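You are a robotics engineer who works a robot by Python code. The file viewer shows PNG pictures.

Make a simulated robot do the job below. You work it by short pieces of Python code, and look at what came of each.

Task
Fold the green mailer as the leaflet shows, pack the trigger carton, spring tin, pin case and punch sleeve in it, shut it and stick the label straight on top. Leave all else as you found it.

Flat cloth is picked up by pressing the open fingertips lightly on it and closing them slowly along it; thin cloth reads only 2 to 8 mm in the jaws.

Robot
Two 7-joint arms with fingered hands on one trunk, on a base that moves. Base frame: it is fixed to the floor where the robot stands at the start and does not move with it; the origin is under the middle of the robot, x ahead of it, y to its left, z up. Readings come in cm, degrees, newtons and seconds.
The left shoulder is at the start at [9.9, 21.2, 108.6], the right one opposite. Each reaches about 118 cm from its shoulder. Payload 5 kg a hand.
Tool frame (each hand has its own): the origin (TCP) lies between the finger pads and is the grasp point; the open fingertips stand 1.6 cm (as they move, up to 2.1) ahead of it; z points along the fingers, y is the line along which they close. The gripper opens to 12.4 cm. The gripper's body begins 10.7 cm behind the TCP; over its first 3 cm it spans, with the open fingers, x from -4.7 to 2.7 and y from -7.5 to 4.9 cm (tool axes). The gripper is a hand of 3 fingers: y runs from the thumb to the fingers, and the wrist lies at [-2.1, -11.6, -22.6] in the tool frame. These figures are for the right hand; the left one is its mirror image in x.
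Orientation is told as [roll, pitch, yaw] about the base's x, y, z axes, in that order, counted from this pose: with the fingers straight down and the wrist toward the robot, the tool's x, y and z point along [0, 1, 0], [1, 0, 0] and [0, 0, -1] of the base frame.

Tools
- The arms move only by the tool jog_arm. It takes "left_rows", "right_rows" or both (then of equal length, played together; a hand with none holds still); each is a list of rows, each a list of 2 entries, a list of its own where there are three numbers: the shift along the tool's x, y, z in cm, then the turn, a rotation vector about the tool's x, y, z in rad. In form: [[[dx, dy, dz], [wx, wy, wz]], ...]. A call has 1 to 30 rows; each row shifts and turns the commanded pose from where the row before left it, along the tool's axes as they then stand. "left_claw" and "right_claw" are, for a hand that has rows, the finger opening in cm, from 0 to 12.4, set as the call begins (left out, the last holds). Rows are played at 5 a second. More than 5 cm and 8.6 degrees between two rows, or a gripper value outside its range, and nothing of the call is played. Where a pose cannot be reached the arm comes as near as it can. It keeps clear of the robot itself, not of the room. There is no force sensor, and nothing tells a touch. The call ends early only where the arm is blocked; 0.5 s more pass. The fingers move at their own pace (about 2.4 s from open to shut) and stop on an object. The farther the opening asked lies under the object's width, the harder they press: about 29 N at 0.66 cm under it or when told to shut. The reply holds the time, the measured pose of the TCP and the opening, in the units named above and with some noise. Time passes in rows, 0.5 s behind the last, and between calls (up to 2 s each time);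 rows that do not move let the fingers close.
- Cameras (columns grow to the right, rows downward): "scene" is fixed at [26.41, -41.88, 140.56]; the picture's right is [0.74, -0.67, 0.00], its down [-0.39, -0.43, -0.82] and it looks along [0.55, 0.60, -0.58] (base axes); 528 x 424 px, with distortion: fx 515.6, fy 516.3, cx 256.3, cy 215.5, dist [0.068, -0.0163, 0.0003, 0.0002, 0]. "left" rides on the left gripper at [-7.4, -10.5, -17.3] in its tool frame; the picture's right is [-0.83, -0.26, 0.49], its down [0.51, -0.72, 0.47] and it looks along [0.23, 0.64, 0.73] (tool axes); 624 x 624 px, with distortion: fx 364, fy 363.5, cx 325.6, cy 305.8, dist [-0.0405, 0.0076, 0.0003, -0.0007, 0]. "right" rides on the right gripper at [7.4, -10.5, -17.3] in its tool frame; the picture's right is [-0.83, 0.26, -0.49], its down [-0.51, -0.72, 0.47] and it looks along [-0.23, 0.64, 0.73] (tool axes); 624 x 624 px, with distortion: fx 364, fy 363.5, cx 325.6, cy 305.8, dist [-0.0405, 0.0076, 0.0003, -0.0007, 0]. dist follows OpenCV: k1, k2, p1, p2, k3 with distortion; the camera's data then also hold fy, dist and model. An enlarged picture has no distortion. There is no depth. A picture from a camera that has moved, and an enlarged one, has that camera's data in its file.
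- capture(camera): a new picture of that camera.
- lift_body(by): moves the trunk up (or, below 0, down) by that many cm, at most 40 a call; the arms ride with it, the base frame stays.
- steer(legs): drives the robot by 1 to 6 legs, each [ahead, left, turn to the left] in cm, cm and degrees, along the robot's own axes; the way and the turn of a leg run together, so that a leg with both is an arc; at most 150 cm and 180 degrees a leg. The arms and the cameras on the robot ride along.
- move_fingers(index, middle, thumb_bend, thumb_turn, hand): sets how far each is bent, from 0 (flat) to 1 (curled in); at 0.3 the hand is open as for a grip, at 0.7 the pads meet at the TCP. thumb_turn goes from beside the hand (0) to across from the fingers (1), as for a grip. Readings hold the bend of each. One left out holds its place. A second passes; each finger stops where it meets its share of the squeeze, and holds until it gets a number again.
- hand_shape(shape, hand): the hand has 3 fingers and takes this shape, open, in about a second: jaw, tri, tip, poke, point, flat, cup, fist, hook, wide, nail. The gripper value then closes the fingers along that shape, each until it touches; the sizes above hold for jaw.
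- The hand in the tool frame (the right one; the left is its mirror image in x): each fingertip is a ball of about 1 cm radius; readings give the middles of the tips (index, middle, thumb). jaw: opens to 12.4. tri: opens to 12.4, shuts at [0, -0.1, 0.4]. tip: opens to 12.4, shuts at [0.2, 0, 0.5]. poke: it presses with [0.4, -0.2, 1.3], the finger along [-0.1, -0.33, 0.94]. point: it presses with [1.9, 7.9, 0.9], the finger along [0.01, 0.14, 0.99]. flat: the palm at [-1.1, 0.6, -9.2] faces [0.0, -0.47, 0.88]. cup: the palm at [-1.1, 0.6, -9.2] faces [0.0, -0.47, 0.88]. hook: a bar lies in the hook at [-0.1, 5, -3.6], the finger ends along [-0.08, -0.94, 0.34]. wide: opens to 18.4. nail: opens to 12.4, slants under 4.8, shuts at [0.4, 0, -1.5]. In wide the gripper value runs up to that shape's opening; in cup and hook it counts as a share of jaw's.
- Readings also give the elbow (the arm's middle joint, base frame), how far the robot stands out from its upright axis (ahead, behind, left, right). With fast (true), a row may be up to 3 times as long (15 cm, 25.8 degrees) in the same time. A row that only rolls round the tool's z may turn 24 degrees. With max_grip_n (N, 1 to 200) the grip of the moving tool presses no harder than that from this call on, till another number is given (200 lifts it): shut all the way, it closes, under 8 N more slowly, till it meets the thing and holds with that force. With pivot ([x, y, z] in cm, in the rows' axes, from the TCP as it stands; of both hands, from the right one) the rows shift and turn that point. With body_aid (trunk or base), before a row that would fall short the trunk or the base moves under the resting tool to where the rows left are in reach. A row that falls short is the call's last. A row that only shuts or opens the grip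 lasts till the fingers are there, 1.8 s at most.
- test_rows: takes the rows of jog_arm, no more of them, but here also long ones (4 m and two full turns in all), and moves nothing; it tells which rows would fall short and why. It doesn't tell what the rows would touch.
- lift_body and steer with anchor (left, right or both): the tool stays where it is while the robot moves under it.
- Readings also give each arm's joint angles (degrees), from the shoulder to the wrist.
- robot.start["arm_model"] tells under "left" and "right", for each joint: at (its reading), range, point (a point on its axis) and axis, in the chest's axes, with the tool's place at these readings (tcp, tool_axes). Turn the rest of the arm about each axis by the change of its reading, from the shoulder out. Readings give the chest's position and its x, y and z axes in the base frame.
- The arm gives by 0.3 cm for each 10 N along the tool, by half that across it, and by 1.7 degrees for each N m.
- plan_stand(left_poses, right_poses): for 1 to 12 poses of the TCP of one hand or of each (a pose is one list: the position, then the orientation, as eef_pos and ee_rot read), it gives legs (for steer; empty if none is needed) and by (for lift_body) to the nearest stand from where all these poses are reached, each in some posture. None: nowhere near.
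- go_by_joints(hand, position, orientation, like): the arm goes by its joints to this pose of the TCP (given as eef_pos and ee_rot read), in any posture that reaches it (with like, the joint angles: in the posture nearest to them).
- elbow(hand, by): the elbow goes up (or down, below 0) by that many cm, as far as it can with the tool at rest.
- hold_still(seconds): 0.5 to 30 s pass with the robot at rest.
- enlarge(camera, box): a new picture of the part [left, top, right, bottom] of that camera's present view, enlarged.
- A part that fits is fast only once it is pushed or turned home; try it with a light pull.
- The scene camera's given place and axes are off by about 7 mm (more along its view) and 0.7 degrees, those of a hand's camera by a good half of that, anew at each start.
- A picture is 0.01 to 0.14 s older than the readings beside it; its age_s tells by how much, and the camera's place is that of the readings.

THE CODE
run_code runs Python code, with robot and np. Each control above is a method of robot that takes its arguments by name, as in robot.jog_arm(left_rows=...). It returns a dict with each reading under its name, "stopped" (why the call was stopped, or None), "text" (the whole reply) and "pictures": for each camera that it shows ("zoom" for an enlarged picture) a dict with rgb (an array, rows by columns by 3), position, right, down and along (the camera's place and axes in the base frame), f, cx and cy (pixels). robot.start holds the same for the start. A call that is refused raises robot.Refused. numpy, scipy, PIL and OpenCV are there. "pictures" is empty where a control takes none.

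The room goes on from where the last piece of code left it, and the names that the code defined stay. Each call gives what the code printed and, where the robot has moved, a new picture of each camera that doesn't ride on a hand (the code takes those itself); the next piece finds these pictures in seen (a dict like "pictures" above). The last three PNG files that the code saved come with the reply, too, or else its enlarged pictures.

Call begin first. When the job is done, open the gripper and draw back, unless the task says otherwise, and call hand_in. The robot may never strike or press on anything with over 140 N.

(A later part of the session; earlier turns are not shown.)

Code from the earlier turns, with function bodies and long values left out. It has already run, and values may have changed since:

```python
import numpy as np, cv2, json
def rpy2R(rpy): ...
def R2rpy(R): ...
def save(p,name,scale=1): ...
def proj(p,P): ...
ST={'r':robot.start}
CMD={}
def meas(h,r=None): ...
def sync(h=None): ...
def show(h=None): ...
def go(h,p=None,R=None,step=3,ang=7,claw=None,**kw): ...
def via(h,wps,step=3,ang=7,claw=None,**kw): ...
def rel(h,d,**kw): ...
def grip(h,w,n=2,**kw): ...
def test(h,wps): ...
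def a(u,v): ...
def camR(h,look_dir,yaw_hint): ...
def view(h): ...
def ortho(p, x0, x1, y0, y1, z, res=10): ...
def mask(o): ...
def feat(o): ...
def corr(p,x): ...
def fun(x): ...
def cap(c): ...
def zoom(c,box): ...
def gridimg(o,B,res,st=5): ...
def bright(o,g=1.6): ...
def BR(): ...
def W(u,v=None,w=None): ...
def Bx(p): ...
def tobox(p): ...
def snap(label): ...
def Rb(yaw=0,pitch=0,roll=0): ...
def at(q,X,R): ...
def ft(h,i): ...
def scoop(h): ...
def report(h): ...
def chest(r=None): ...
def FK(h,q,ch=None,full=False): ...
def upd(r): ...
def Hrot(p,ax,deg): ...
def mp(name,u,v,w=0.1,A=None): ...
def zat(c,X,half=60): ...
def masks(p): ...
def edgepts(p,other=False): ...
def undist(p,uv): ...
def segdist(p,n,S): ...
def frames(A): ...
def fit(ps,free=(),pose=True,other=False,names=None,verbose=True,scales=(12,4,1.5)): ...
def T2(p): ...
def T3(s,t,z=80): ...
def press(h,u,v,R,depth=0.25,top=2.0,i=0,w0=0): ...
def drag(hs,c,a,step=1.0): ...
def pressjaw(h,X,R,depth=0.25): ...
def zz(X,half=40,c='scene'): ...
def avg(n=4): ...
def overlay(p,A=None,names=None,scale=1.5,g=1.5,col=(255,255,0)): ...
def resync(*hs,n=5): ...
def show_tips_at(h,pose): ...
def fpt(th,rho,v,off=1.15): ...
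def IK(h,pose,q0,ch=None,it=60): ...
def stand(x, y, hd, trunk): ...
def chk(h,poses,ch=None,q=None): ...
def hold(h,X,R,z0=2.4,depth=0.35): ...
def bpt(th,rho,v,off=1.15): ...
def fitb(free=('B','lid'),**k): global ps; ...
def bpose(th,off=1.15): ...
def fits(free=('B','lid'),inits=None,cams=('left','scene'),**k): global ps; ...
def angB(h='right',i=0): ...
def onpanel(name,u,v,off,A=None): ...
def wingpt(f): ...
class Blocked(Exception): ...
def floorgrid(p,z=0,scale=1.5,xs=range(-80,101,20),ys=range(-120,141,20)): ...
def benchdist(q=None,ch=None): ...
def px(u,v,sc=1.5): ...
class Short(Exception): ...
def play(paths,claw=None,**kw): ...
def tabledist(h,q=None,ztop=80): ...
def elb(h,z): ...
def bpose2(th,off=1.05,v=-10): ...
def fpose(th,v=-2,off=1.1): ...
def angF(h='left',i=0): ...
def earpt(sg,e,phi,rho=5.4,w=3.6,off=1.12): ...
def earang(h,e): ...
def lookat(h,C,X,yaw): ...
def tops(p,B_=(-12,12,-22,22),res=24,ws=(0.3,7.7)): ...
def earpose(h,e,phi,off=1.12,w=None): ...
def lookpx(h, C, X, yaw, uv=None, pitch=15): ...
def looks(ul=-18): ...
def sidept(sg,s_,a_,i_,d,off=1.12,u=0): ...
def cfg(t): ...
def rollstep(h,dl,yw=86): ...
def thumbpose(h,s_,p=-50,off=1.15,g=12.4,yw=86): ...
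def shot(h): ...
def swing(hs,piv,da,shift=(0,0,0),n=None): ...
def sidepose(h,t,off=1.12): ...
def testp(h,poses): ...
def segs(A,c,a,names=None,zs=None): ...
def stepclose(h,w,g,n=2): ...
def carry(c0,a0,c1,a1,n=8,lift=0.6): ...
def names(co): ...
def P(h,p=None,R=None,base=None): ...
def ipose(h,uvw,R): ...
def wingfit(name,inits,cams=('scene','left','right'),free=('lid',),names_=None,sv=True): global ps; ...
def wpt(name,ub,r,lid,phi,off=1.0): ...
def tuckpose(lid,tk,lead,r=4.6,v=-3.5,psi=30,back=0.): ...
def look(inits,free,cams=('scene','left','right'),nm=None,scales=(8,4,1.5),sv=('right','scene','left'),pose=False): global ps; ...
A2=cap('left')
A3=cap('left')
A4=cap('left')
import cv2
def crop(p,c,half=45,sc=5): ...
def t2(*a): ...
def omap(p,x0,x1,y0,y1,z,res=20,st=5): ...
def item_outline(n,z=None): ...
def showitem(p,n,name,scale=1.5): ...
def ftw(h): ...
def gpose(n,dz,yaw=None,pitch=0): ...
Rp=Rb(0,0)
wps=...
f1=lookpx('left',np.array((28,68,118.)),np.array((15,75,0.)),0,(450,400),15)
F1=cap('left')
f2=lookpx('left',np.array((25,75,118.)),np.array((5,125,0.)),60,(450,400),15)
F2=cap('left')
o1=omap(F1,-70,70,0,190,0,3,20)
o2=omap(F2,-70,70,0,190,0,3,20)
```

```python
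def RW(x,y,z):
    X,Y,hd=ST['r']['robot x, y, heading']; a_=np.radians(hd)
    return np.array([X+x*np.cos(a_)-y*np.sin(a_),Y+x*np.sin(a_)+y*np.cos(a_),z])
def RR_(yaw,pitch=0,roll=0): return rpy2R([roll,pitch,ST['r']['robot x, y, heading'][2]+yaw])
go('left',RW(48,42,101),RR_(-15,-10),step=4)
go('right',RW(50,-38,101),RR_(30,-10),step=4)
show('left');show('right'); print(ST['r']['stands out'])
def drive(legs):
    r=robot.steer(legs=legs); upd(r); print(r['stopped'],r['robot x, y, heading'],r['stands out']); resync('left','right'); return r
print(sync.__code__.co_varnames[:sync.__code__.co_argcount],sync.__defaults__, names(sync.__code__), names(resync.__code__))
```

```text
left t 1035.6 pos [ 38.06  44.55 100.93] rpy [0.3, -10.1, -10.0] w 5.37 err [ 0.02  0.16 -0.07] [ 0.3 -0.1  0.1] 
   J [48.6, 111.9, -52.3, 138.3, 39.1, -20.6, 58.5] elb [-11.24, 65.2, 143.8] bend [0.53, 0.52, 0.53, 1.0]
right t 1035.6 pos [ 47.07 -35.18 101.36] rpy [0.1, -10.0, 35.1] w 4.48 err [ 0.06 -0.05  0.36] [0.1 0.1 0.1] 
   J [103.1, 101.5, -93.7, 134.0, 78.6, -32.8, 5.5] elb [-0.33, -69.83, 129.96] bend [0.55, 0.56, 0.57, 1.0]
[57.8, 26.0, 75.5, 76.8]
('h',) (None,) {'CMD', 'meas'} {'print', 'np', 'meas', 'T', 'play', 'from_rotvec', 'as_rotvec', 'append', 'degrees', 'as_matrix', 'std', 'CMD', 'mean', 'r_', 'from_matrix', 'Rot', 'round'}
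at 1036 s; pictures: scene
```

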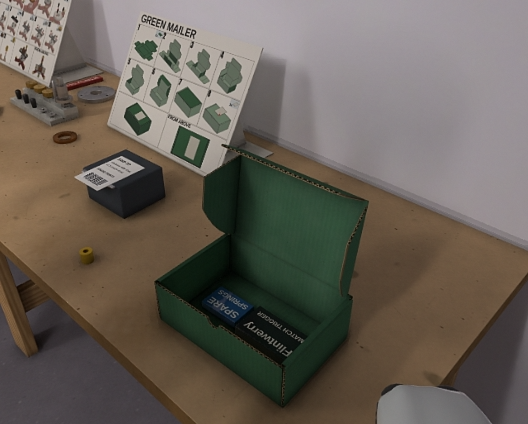

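```python
def drive(legs):
    r=robot.steer(legs=legs); upd(r); print(r['stopped'],r['robot x, y, heading'],r['stands out']); sync(); resync('left','right'); return r
elb('left',120)
r=drive([[4,35,0],[20,68,0]])
show('left');show('right')
pl,pr=cap('left'),cap('right'); save(pl['rgb'],'l.png',1.2); save(pr['rgb'],'r.png',1.2)
```

```text
left elbow [-18.19, 64.59, 119.47] [142.9, 111.6, -126.7, 138.4, 62.0, -47.8, 20.2]
None [8.16, 103.09, 5.1] [57.7, 26.0, 75.5, 76.8]
left resync [ 0.06 -0.1  -0.08] [-0. -0.  0.] sd [0.06 0.06 0.06]
right resync [-0.06  0.01 -0.01] [0. 0. 0.] sd [0.09 0.05 0.05]
left t 1054.0 pos [ 52.23 149.01 100.82] rpy [0.3, -10.1, -10.0] w 5.37 err [-0.12 -0.01 -0.1 ] [0. 0. 0.] 
   J [140.2, 110.9, -124.6, 138.4, 61.9, -46.7, 21.0] elb [-3.96, 169.03, 120.56] bend [0.53, 0.52, 0.53, 1.0]
right t 1054.0 pos [ 61.42  69.44 101.19] rpy [0.4, -9.9, 35.0] w 4.48 err [ 0.07  0.03 -0.03] [0. 0. 0.] 
   J [104.9, 101.5, -95.1, 134.0, 78.7, -33.2, 5.3] elb [13.84, 34.39, 129.6] bend [0.55, 0.56, 0.57, 1.0]
at 1054 s; pictures: scene, l.png, r.png
```

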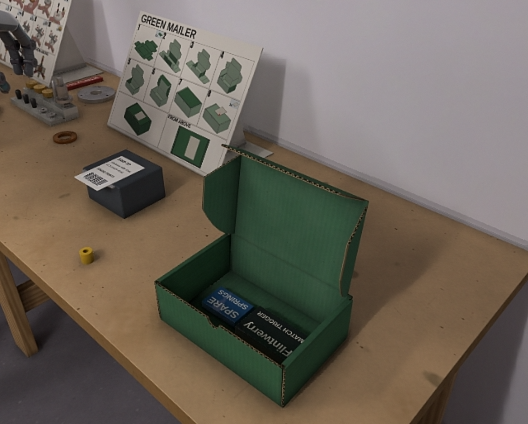

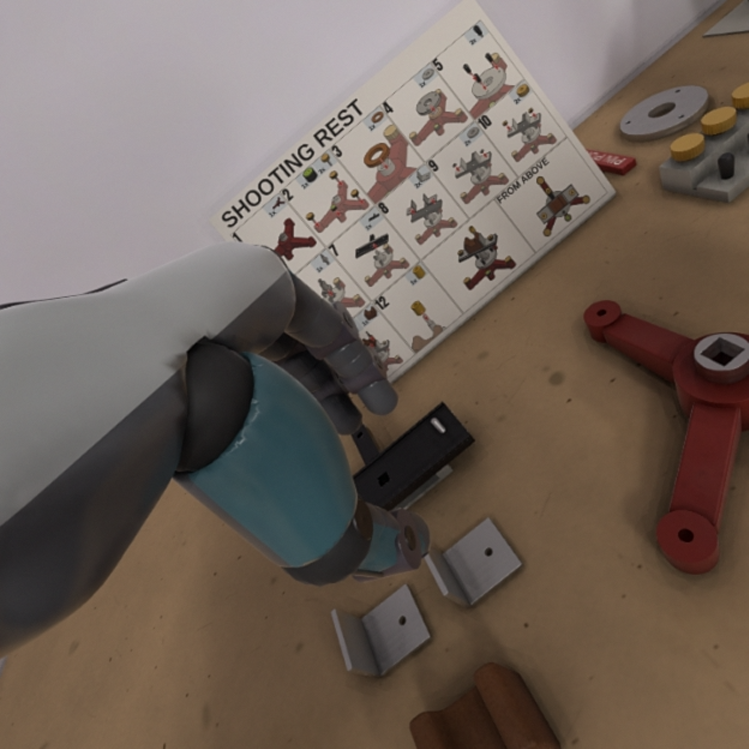

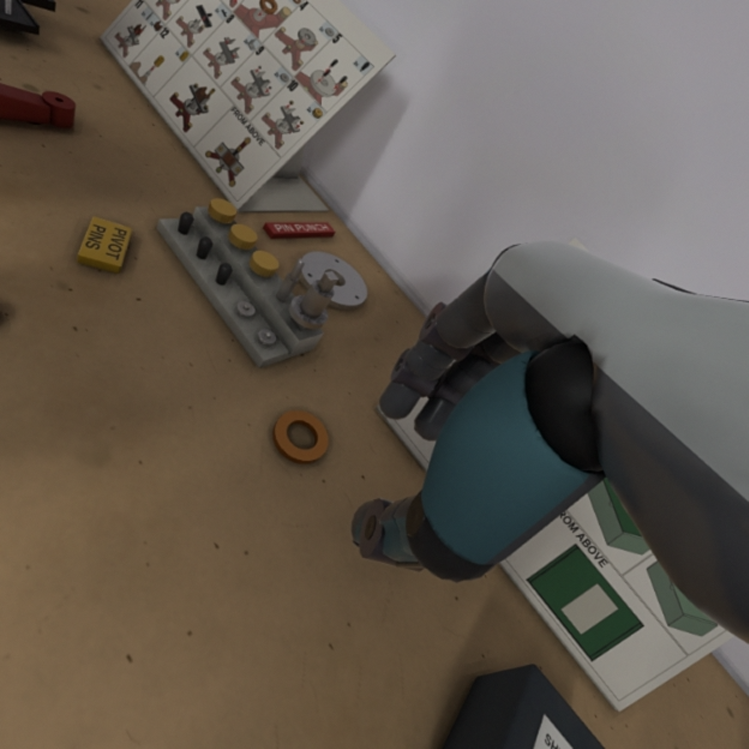

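```python
wps=[(np.array([60,125,100.]),rpy2R([0,-5,-25])),gpose('case',15),gpose('case',9)]
chk('left',wps+[gpose('case',1.5)]); test('left',wps+[gpose('case',1.5)])
via('left',wps,step=3); show('left')
B1=cap('left'); showitem(B1,'case','b1.png')
pr=cap('right'); z=zat('right',np.array([64.5,106.2,81]),60); showitem(z,'case','b2.png',1)
```

```text
left [ 140.   65. -134.  140.   43.  -43.   65.] e 0.0 elb [ 29. 169. 137.] wrist [ 49. 133. 121.]
   left [ 129.   34. -125.  128.   43.  -47.   80.] e 0.0 elb [ 50. 153. 139.] wrist [ 56. 114. 118.]
   left [ 122.   33. -126.  126.   35.  -47.   83.] e 0.0 elb [ 51. 152. 134.] wrist [ 56. 114. 112.]
   left [ 114.   32. -127.  121.   26.  -46.   85.] e 0.0 elb [ 52. 151. 128.] wrist [ 56. 114. 104.]
every row is in reach
left fingertips at the last pose, as now bent (base frame): [[67.1, 103.7, 81.0], [68.4, 105.7, 81.0], [61.2, 108.3, 81.1]]
left t 1058.1 pos [ 64.47 106.16  89.12] rpy [-0.1, 0.0, -31.8] w 5.36 err [-0.03 -0.04  0.12] [-0.1  0.1  0.2] 
   J [112.7, 37.6, -115.1, 125.7, 37.2, -52.3, 72.9] elb [49.11, 154.89, 127.66] bend [0.53, 0.52, 0.53, 1.0]
at 1058 s; pictures: scene, b1.png, b2.png
```

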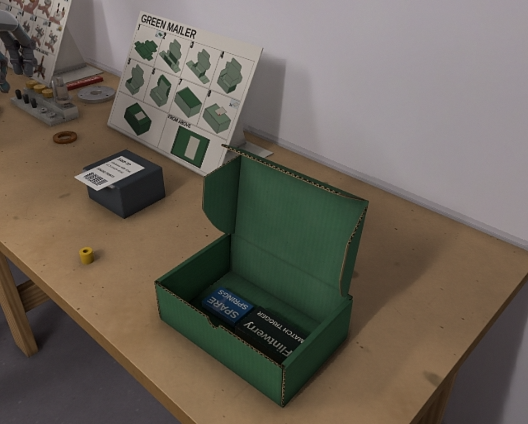

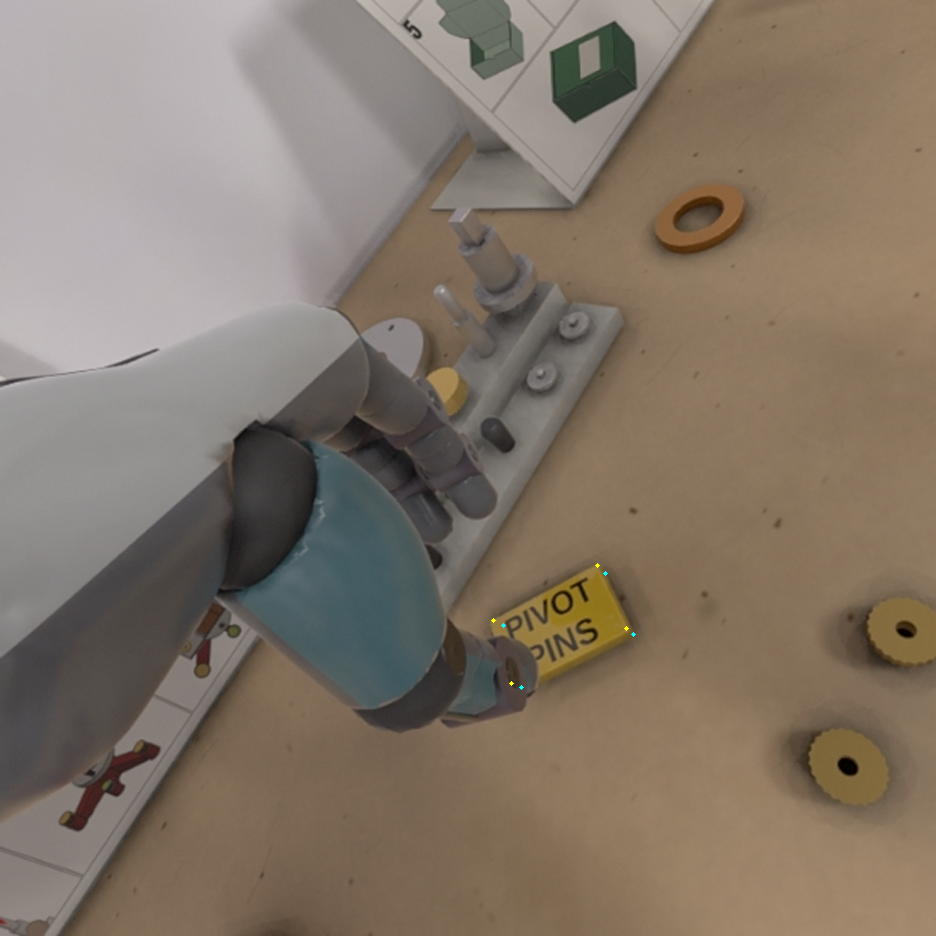

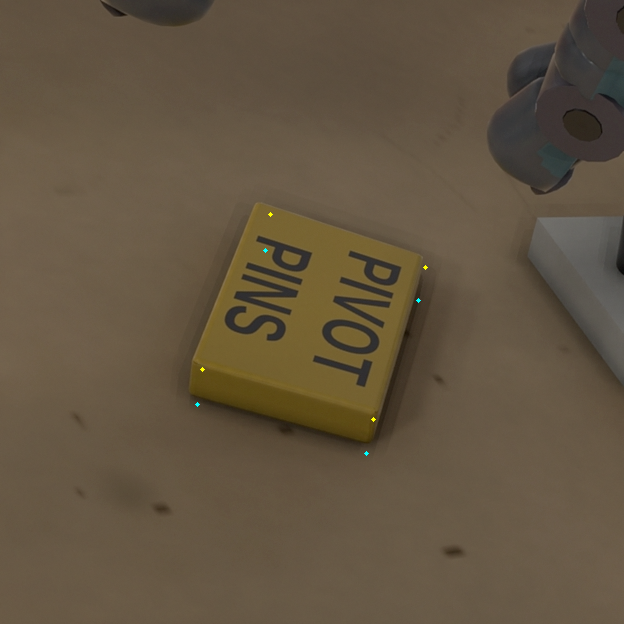

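```python
grip('left',4.9,3)
go('left',*gpose('case',3.5),step=2); go('left',*gpose('case',1.45),step=0.7)
print(ftw('left'))
grip('left',0,8,max_grip_n=14); print(ftw('left')); show('left')
go('left',*gpose('case',4),step=0.8); rel('left',[-1.5,0.5,11]); 
B2=cap('left'); save(B2['rgb'],'b.png',1.3)
go('left',np.array([60,128,101.]),rpy2R([0,0,-25]),step=3); show('left')
wps=[(np.array([72,90,103.]),rpy2R([0,-8,70])),(np.array([88,100,101.]),rpy2R([0,-8,91.5])),gpose('sleeve',12,pitch=-8),gpose('sleeve',1.5,pitch=-8)]
chk('right',wps); test('right',wps)
print('leaflet1 top-left',t2((A2,(683,203)),(A4,(333,91))))
print('rack post',t2((A2,(615,490)),(A3,(816,462))),t2((A2,(577,517)),(A3,(746,481))),'disc',t2((A2,(560,495)),(A3,(700,408))))
```

```text
[[66.93, 103.9, 81.05], [68.36, 105.84, 81.04], [61.49, 108.22, 81.2]]
[[66.09, 104.29, 81.09], [67.46, 106.34, 81.19], [62.08, 107.9, 81.27]]
left t 1062.9 pos [ 64.55 106.32  81.55] rpy [-0.1, -0.3, -31.9] w 3.27 err [0.05 0.12 0.1 ] [-0.2 -0.2  0.1] 
   J [105.3, 36.3, -117.0, 120.9, 28.4, -49.9, 75.2] elb [49.33, 154.11, 122.49] bend [0.61, 0.61, 0.58, 1.0]
left t 1067.7 pos [ 59.87 128.02 101.13] rpy [0.0, 0.1, -24.9] w 3.35 err [-0.13  0.02  0.13] [0.  0.1 0.1] 
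   J [130.2, 71.2, -119.2, 137.3, 58.1, -49.4, 47.7] elb [25.56, 170.47, 133.21] bend [0.61, 0.61, 0.58, 1.0]
   right [108.  68. -93. 117. 102. -42. -23.] e 0.0 elb [ 41.  42. 128.] wrist [ 69.  76. 124.]
   right [105.  41. -88.  79. 123. -59. -60.] e 0.0 elb [ 56.  58. 125.] wrist [ 91.  85. 122.]
   right [ 99.  27. -88.  62. 123. -57. -66.] e 0.0 elb [ 60.  68. 120.] wrist [ 96.  94. 113.]
   right [ 92.  23. -88.  54. 123. -54. -74.] e 0.0 elb [ 60.  71. 114.] wrist [ 96.  94. 102.]
every row is in reach
right fingertips at the last pose, as now bent (base frame): [[92.0, 112.0, 81.4], [94.4, 112.1, 81.4], [93.0, 105.5, 80.6]]
leaflet1 top-left (array([ 97.14,  78.63, 106.67]), [0.16, 0.16])
rack post (array([79.95, 90.02, 90.15]), [0.07, 0.07]) (array([78.83, 94.15, 88.77]), [0.08, 0.08]) disc (array([ 90.48, 100.17,  83.12]), [1.15, 1.15])
at 1068 s; pictures: scene, b.png
```

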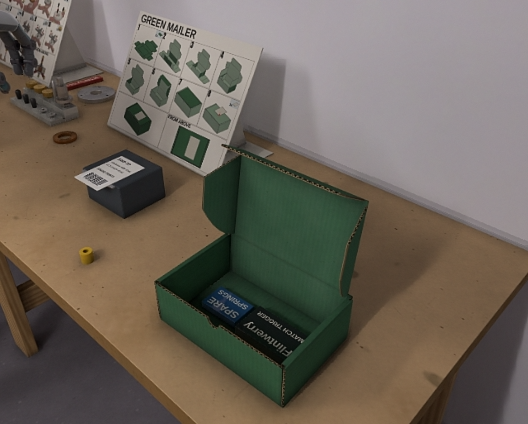

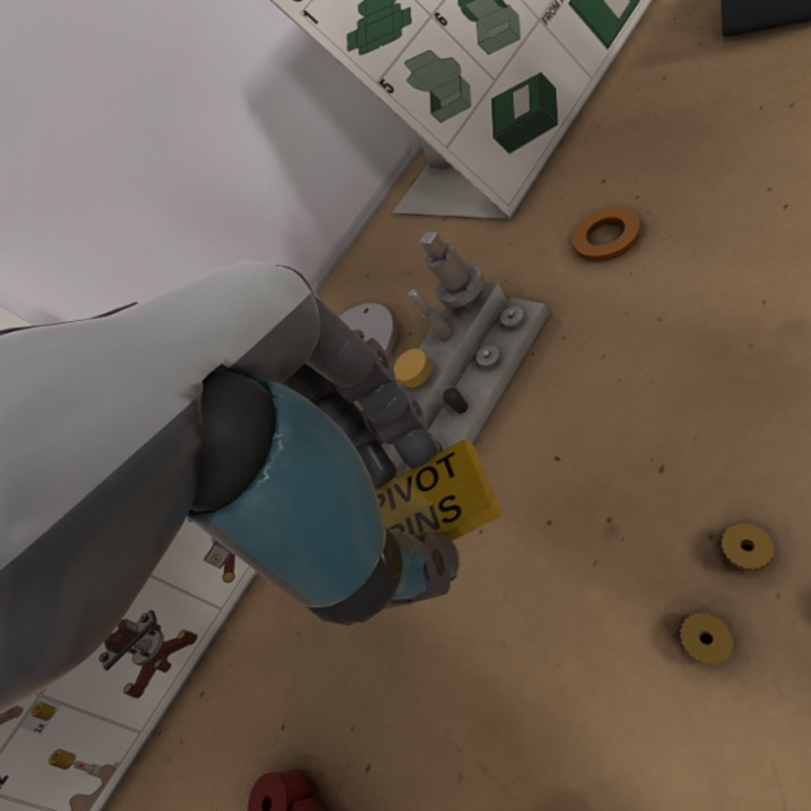

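```python
grip('right',3.5,3)
go('right',np.array([66,97,103.]),rpy2R([0,0,33]),step=3)
pl=cap('left')
p_,R_=meas('right')
def toolplane(p,h,x,y0=-14,y1=12,z0=-28,z1=4,res=26):
    p_,R_=meas(h)
    ys=np.arange(y0,y1,1/res); zs=np.arange(z0,z1,1/res)
    Y,Z=np.meshgrid(ys,zs); Q=p_+np.stack([np.full(Y.size,x),Y.ravel(),Z.ravel()],1)@R_.T
    uv=np.array(proj(p,Q))[:,:2].astype(np.float32)
    im=cv2.remap(p['rgb'],uv[:,0].reshape(Y.shape),uv[:,1].reshape(Y.shape),cv2.INTER_CUBIC)
    im=np.clip(255*(im/255.)**0.7,0,255).astype(np.uint8).copy()
    for y in range(int(y0),int(y1),2):
        c=int((y-y0)*res); cv2.line(im,(c,0),(c,im.shape[0]),(255,255,0) if y==0 else (160,160,60),1); cv2.putText(im,str(y),(c+2,12),0,0.4,(255,255,0),1)
    for z in range(int(z0),int(z1),2):
        c=int((z-z0)*res); cv2.line(im,(0,c),(im.shape[1],c),(255,255,0) if z==0 else (160,160,60),1); cv2.putText(im,str(z),(2,c+12),0,0.4,(255,255,0),1)
    return im
print((pl['position']-p_)@R_)
save(toolplane(pl,'right',0.8),'side.png',1); save(pl['rgb'],'l.png',1.2)
```

```text
[ 34.18  -0.06 -16.01]
at 1071 s; pictures: scene, side.png, l.png
```

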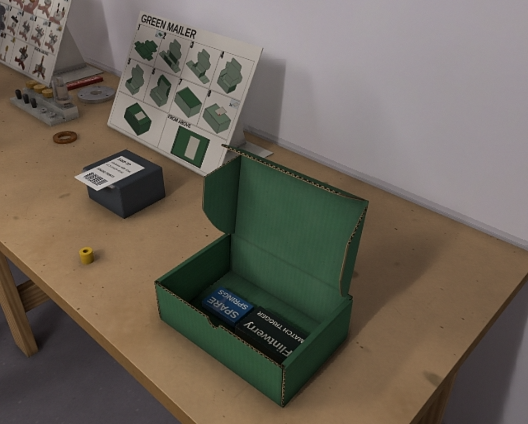

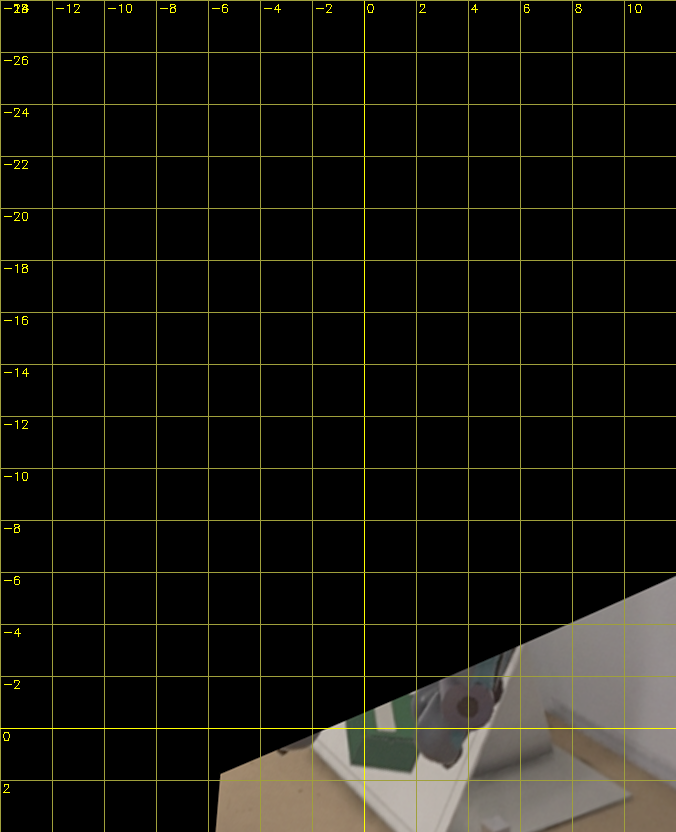

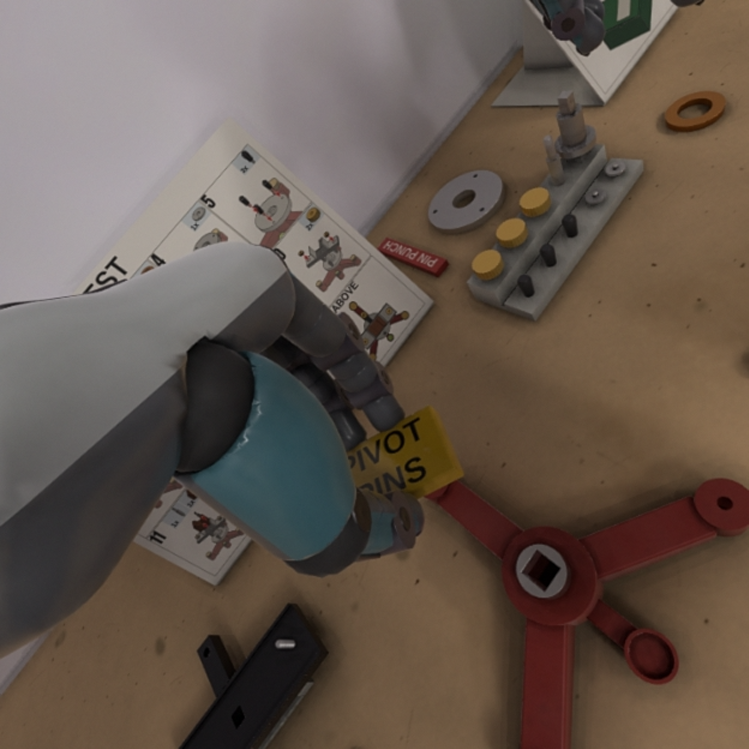

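```python
go('right',np.array([62,93,96.]),rpy2R([0,0,25]),step=3)
go('left',np.array([58,128,104.]),rpy2R([-8,-28,-40]),step=3)
pl=cap('left'); p_,R_=meas('right')
print((pl['position']-p_)@R_)
save(toolplane(pl,'right',0.8,-20,12,-30,4),'side.png',1); save(pl['rgb'],'l.png',1.2)
```

```text
[ 47.7   -0.79 -19.57]
at 1074 s; pictures: scene, side.png, l.png
```

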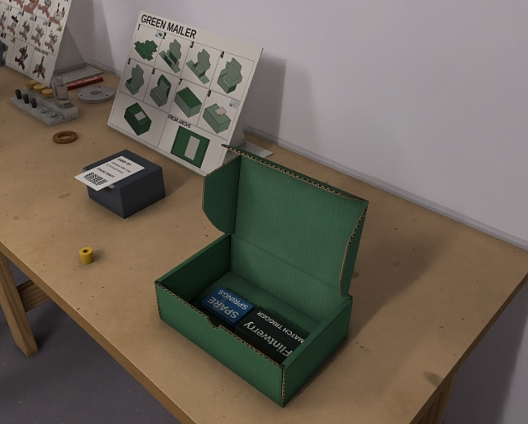

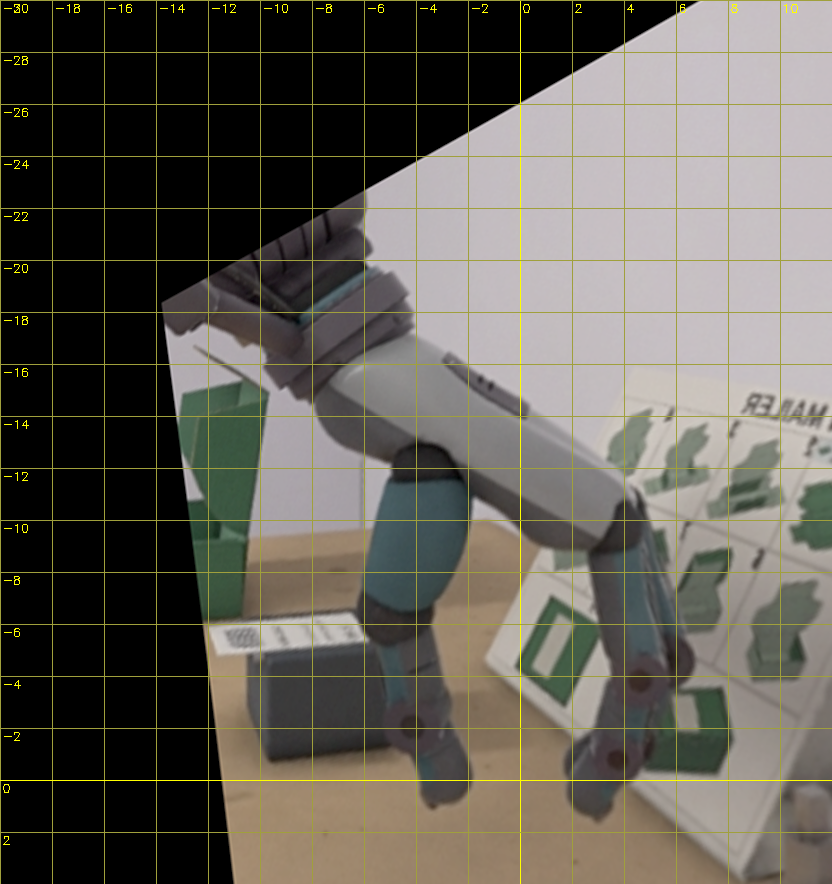

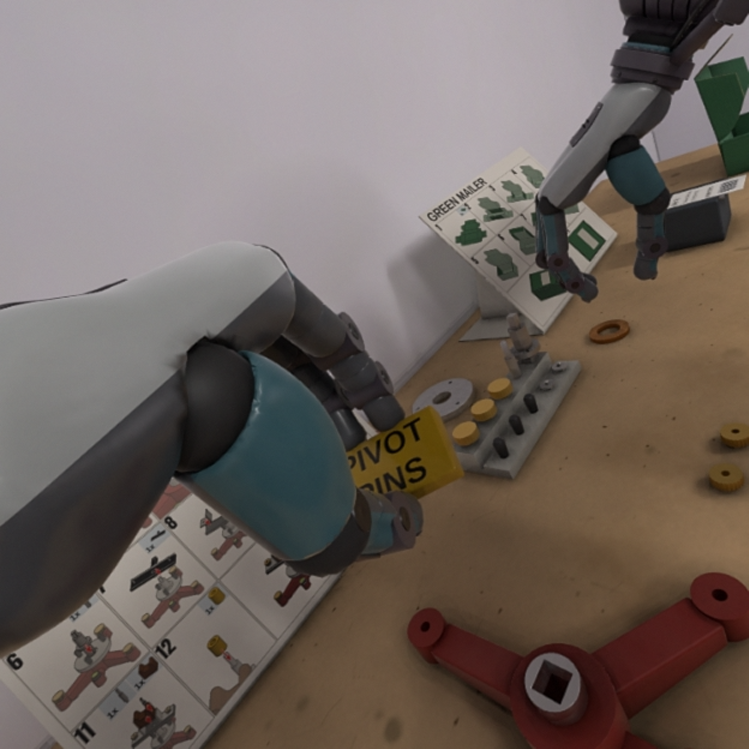

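```python
go('left',np.array([58,128,102.]),rpy2R([0,-5,-25]),step=3)
Rs=rpy2R([0,-4,80])
def sp(dy,h,x=93.8): return (np.array([x,108.75+dy,80+h]),Rs)
wps=[(np.array([70,95,103.]),rpy2R([0,-4,55])),(np.array([84,100,101.]),Rs),sp(-5,17,92),sp(-3.5,10)]
chk('right',wps+[sp(0,1.5)])
via('right',wps,step=2.5,claw=3.8); show('right')
B1=cap('right'); showitem(B1,'sleeve','b1.png')
pl=cap('left'); save(pl['rgb'],'l.png',1.3)
```

```text
right [113.  63. -96. 126.  75. -45.  17.] e 0.0 elb [ 44.  44. 129.] wrist [ 64.  83. 125.]
   right [111.  46. -95.  93. 112. -49. -38.] e 0.0 elb [ 54.  54. 128.] wrist [ 84.  87. 123.]
   right [107.  35. -94.  76. 116. -50. -46.] e 0.0 elb [ 59.  62. 125.] wrist [ 92.  90. 119.]
   right [102.  31. -93.  68. 117. -48. -52.] e 0.0 elb [ 60.  65. 121.] wrist [ 94.  92. 112.]
   right [ 96.  25. -94.  61. 116. -45. -56.] e 0.0 elb [ 60.  69. 116.] wrist [ 94.  95. 103.]
right t 1079.8 pos [ 93.69 105.4   90.11] rpy [0.1, -4.0, 80.1] w 3.66 err [-0.11  0.15  0.11] [0.  0.1 0.1] 
   J [98.8, 30.3, -89.0, 67.1, 113.1, -50.5, -51.3] elb [59.18, 65.36, 119.91] bend [0.58, 0.58, 0.58, 1.0]
at 1080 s; pictures: scene, b1.png, l.png
```

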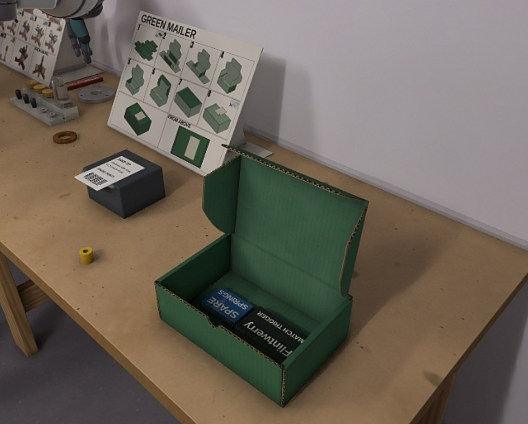

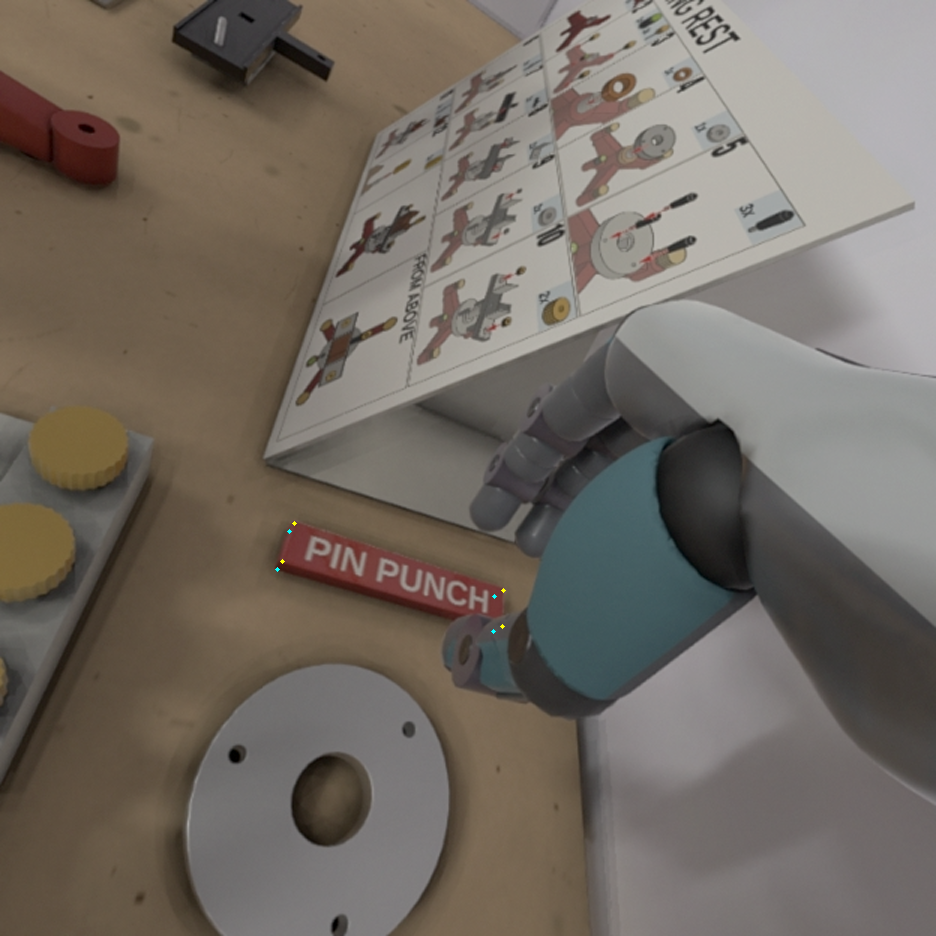

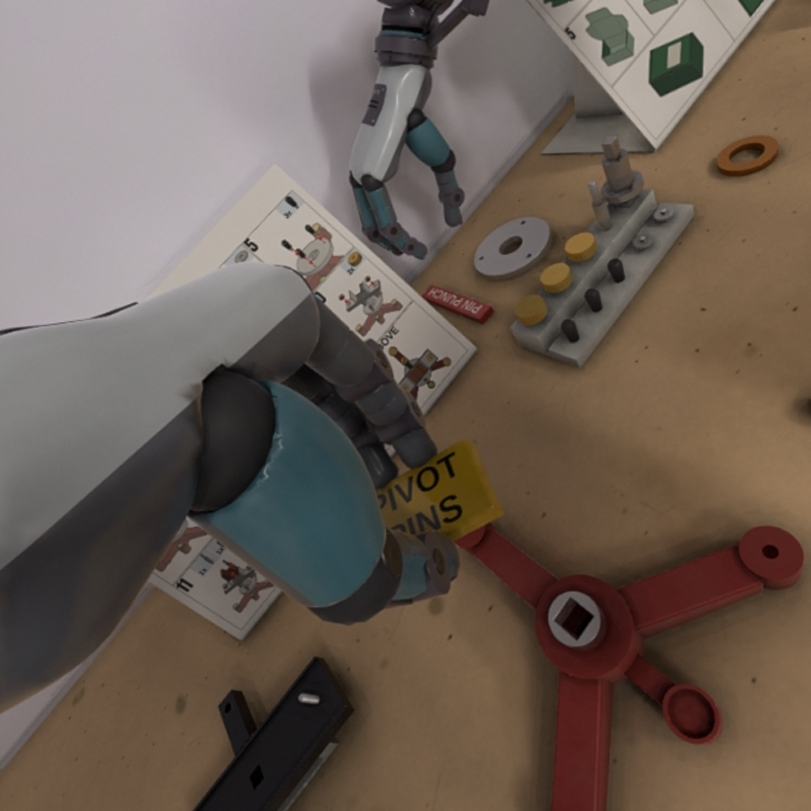

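```python
via('right',[sp(-3,7.5),sp(-1.6,5.2),sp(-0.6,3.8),sp(0.05,3.0)],step=0.8)
go('right',*sp(0.05,1.5),step=0.5); print(ftw('right')); show('right')
B2=cap('right'); showitem(B2,'sleeve','b1.png')
z=zat('left',np.array([92,108,87.]),70); save(z['rgb'],'l.png',1.3)
```

```text
[[93.22, 111.86, 81.46], [95.65, 111.33, 81.45], [93.18, 105.94, 81.22]]
right t 1083.8 pos [ 93.62 108.9   81.75] rpy [0.2, -3.8, 80.2] w 3.72 err [-0.18  0.1   0.25] [-0.2  0.2  0.2] 
   J [92.9, 24.2, -88.5, 59.3, 112.1, -47.3, -55.6] elb [59.7, 70.35, 115.13] bend [0.58, 0.58, 0.57, 1.0]
at 1084 s; pictures: scene, b1.png, l.png
```

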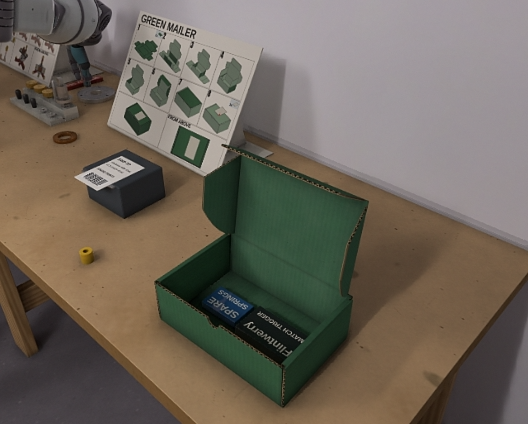

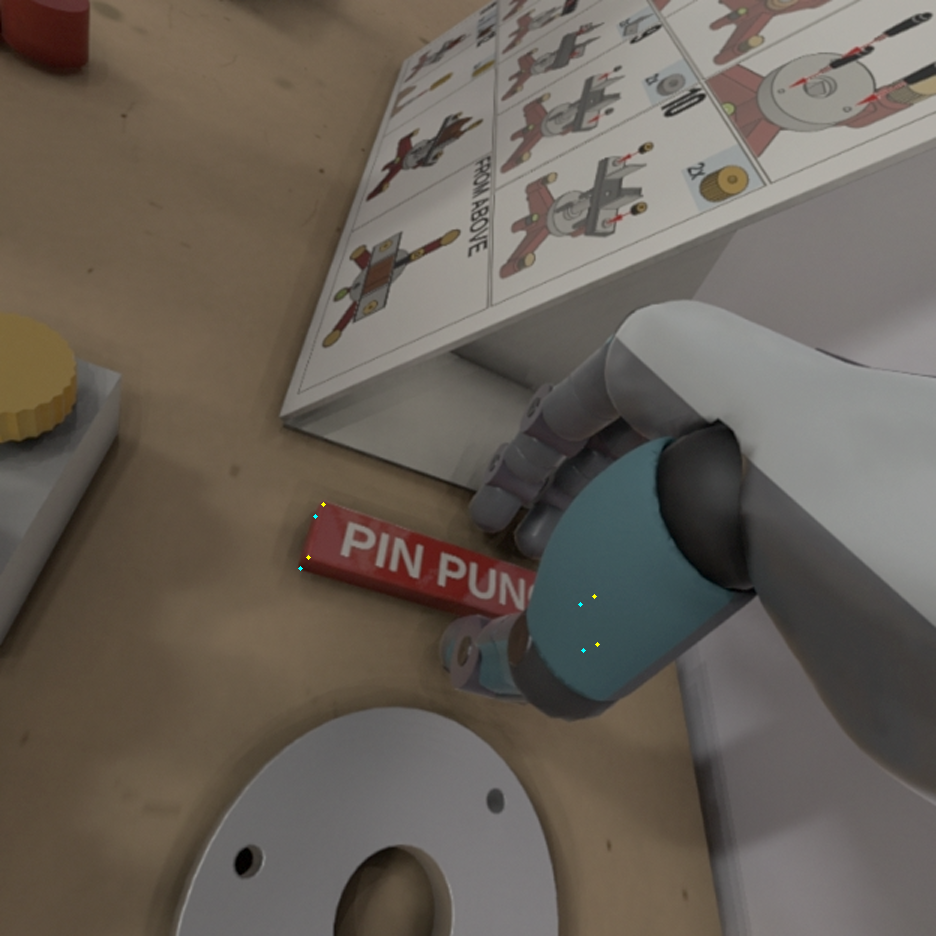

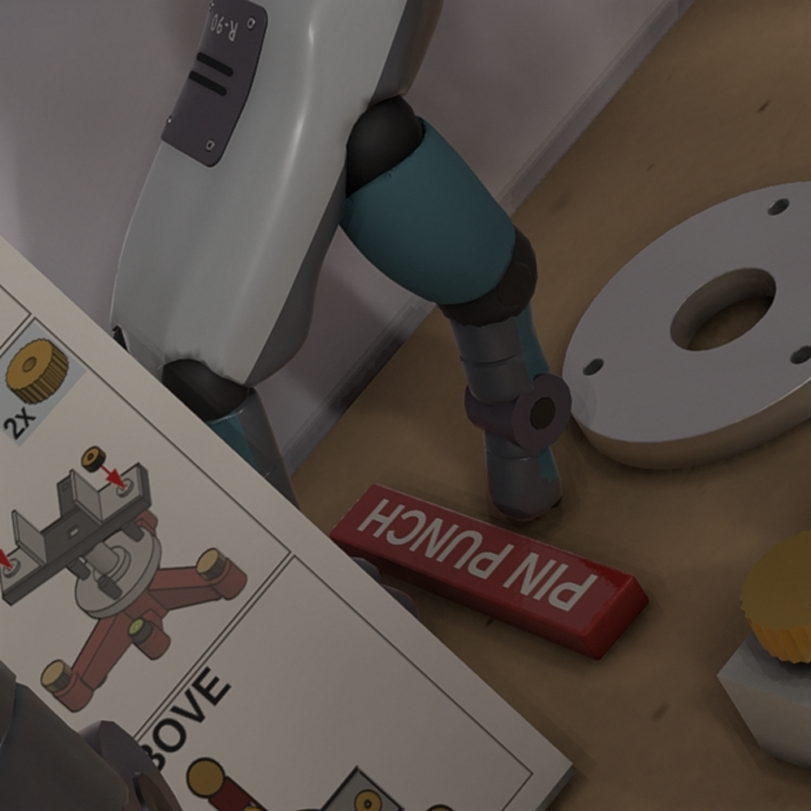

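```python
Rs=rpy2R([0,-1.5,81])
go('right',*sp(-0.05,1.25),step=0.3); print(ftw('right')); show('right')
grip('right',0,8,max_grip_n=12); print(ftw('right')); show('right')
via('right',[sp(-0.1,2.2),sp(-0.4,3.4)],step=0.5)
z=zat('left',np.array([92,108,87.]),70); save(z['rgb'],'l.png',1.3)
B2=cap('right'); save(B2['rgb'],'r.png',1.3); show('right')
```

```text
[[93.24, 111.83, 81.24], [95.68, 111.33, 81.24], [93.13, 106.0, 81.29]]
right t 1084.4 pos [ 93.69 108.89  81.65] rpy [-0.2, -1.4, 81.1] w 3.72 err [-0.11  0.19  0.4 ] [-0.1 -0.2  0.1] 
   J [93.9, 23.5, -89.9, 58.9, 110.6, -48.5, -54.6] elb [60.05, 70.61, 115.64] bend [0.58, 0.58, 0.57, 1.0]
[[93.27, 110.17, 81.24], [95.7, 110.07, 81.24], [93.36, 106.41, 81.19]]
right t 1086.7 pos [ 93.82 108.68  81.67] rpy [-0.4, -1.2, 81.1] w 1.71 err [ 0.02 -0.02  0.42] [-0.4 -0.3  0.1] 
   J [94.0, 23.5, -89.9, 58.7, 110.6, -48.6, -54.7] elb [59.86, 70.63, 116.07] bend [0.67, 0.66, 0.62, 1.0]
right t 1088.2 pos [ 93.77 108.47  83.26] rpy [-0.3, -1.6, 81.1] w 1.72 err [-0.03  0.12 -0.14] [ 0.1 -0.3  0.1] 
   J [95.4, 24.6, -90.6, 60.5, 111.6, -48.6, -54.0] elb [59.99, 69.54, 116.47] bend [0.67, 0.66, 0.62, 1.0]
at 1088 s; pictures: scene, l.png, r.png
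```

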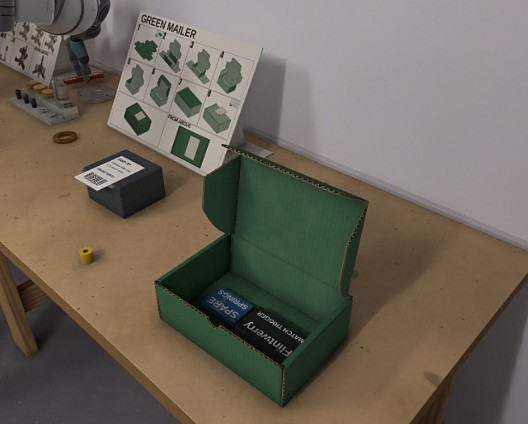

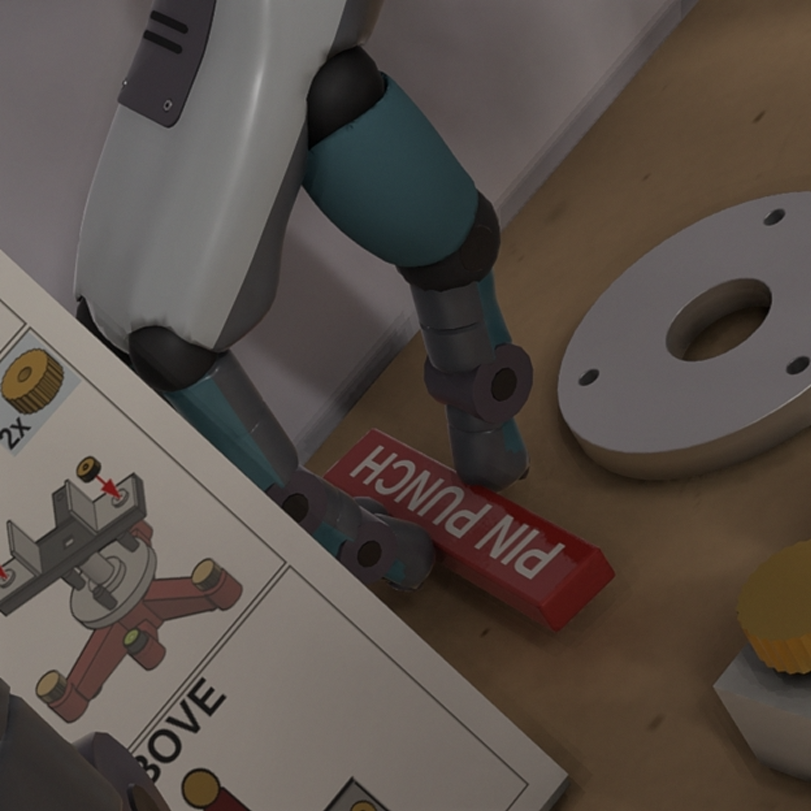

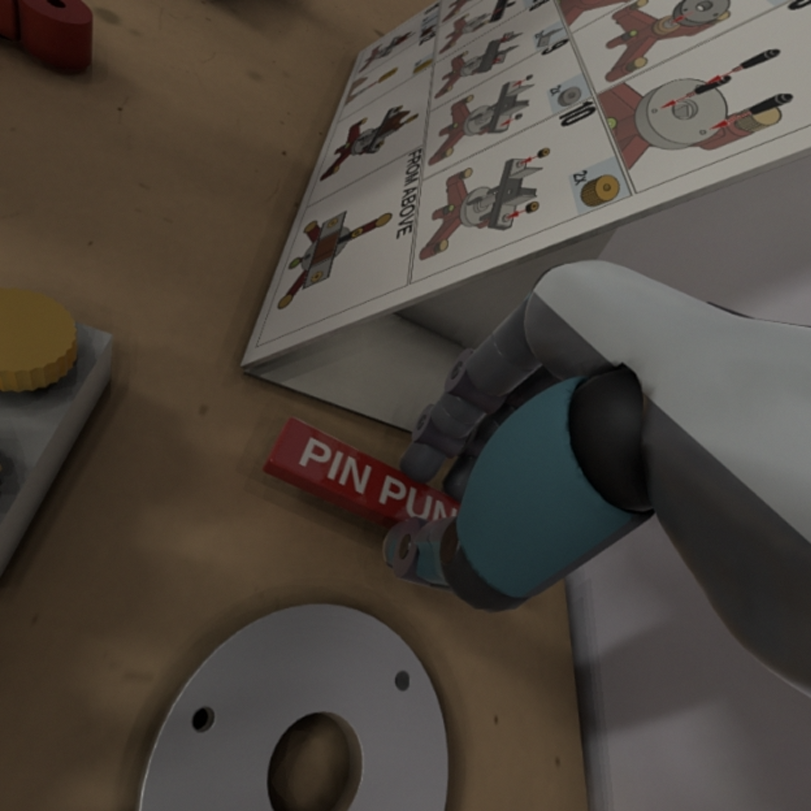

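```python
via('right',[sp(-1.6,5.4),sp(-3,7.8),sp(-3.8,11)],step=0.8)
B2=cap('right'); save(B2['rgb'],'r.png',1.3); show('right')
z=zat('left',CMD['right'][0],70); save(z['rgb'],'l.png',1.3)
```

```text
right t 1090.9 pos [ 93.75 105.1   90.93] rpy [-0.3, -1.6, 81.1] w 1.74 err [-0.05  0.15 -0.07] [ 0.1 -0.3  0.1] 
   J [99.7, 29.9, -89.5, 66.8, 111.5, -52.5, -50.6] elb [59.49, 65.56, 120.47] bend [0.67, 0.66, 0.62, 1.0]
at 1091 s; pictures: scene, r.png, l.png
```

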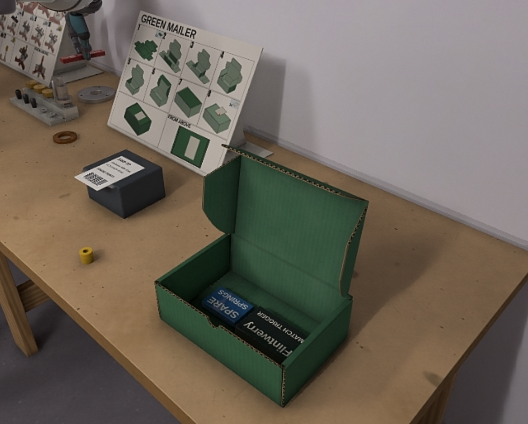

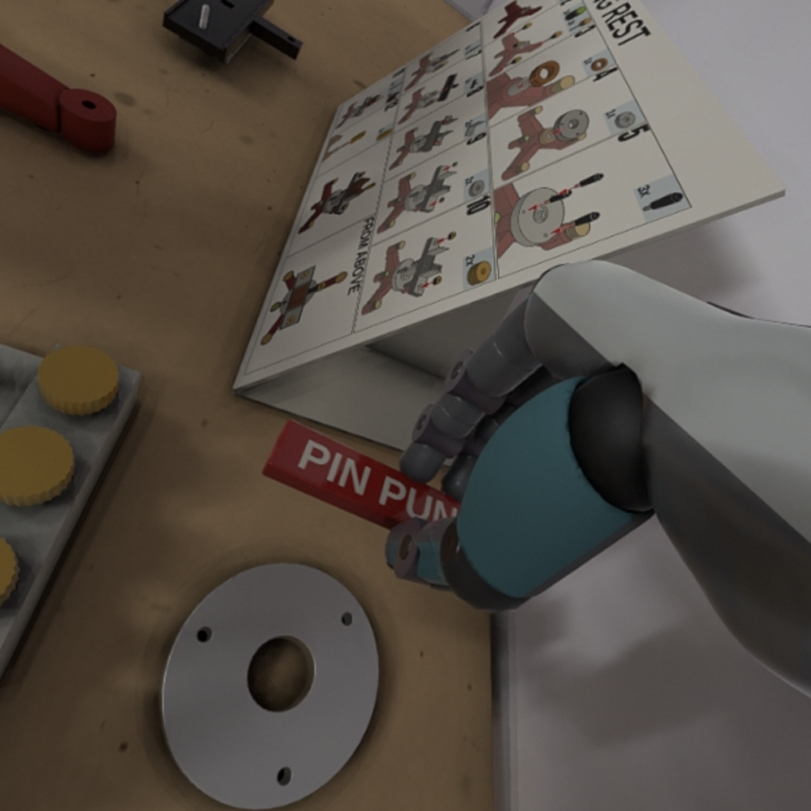

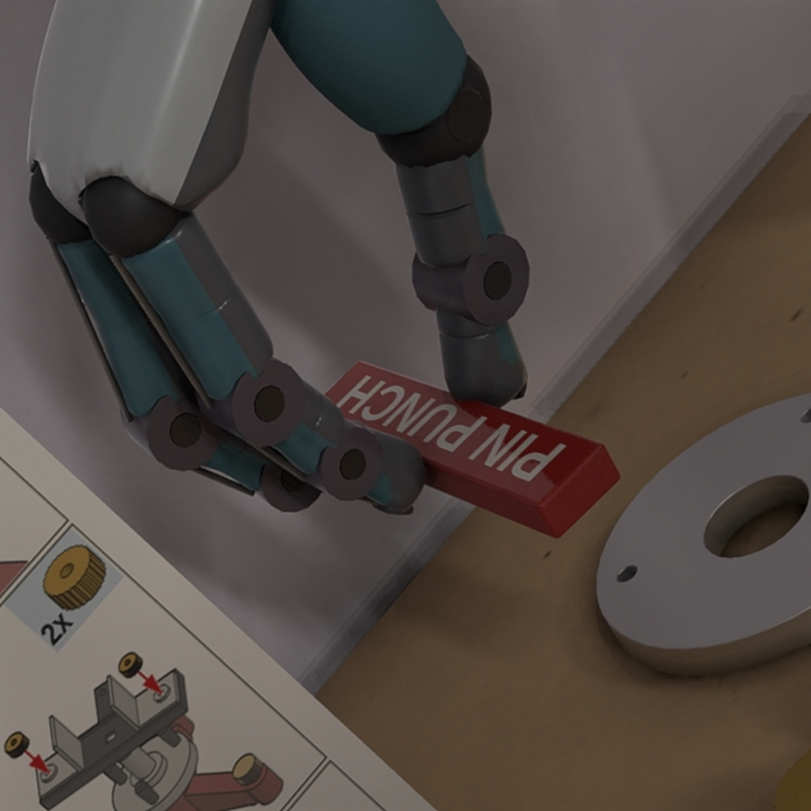

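```python
zA=zoom('right',[190,300,370,480])
via('right',[sp(-6,17,92),(np.array([84,99,99.]),Rs),(np.array([68,88,98.]),rpy2R([0,0,55])),(np.array([58,70,92.]),rpy2R([0,0,30]))],step=2.5,ang=5)
show('right')
zB=zoom('right',[190,300,370,480])
save(np.hstack([zA['rgb'],zB['rgb']]),'z.png',1)
```

```text
right t 1096.2 pos [57.94 69.82 92.03] rpy [0.0, -0.1, 30.5] w 1.48 err [-0.06 -0.18  0.03] [ 0.1 -0.1  0.5] 
   J [97.2, 96.7, -99.3, 135.0, 58.2, -36.9, 24.8] elb [17.76, 34.86, 128.83] bend [0.67, 0.66, 0.66, 1.0]
at 1096 s; pictures: scene, z.png
```

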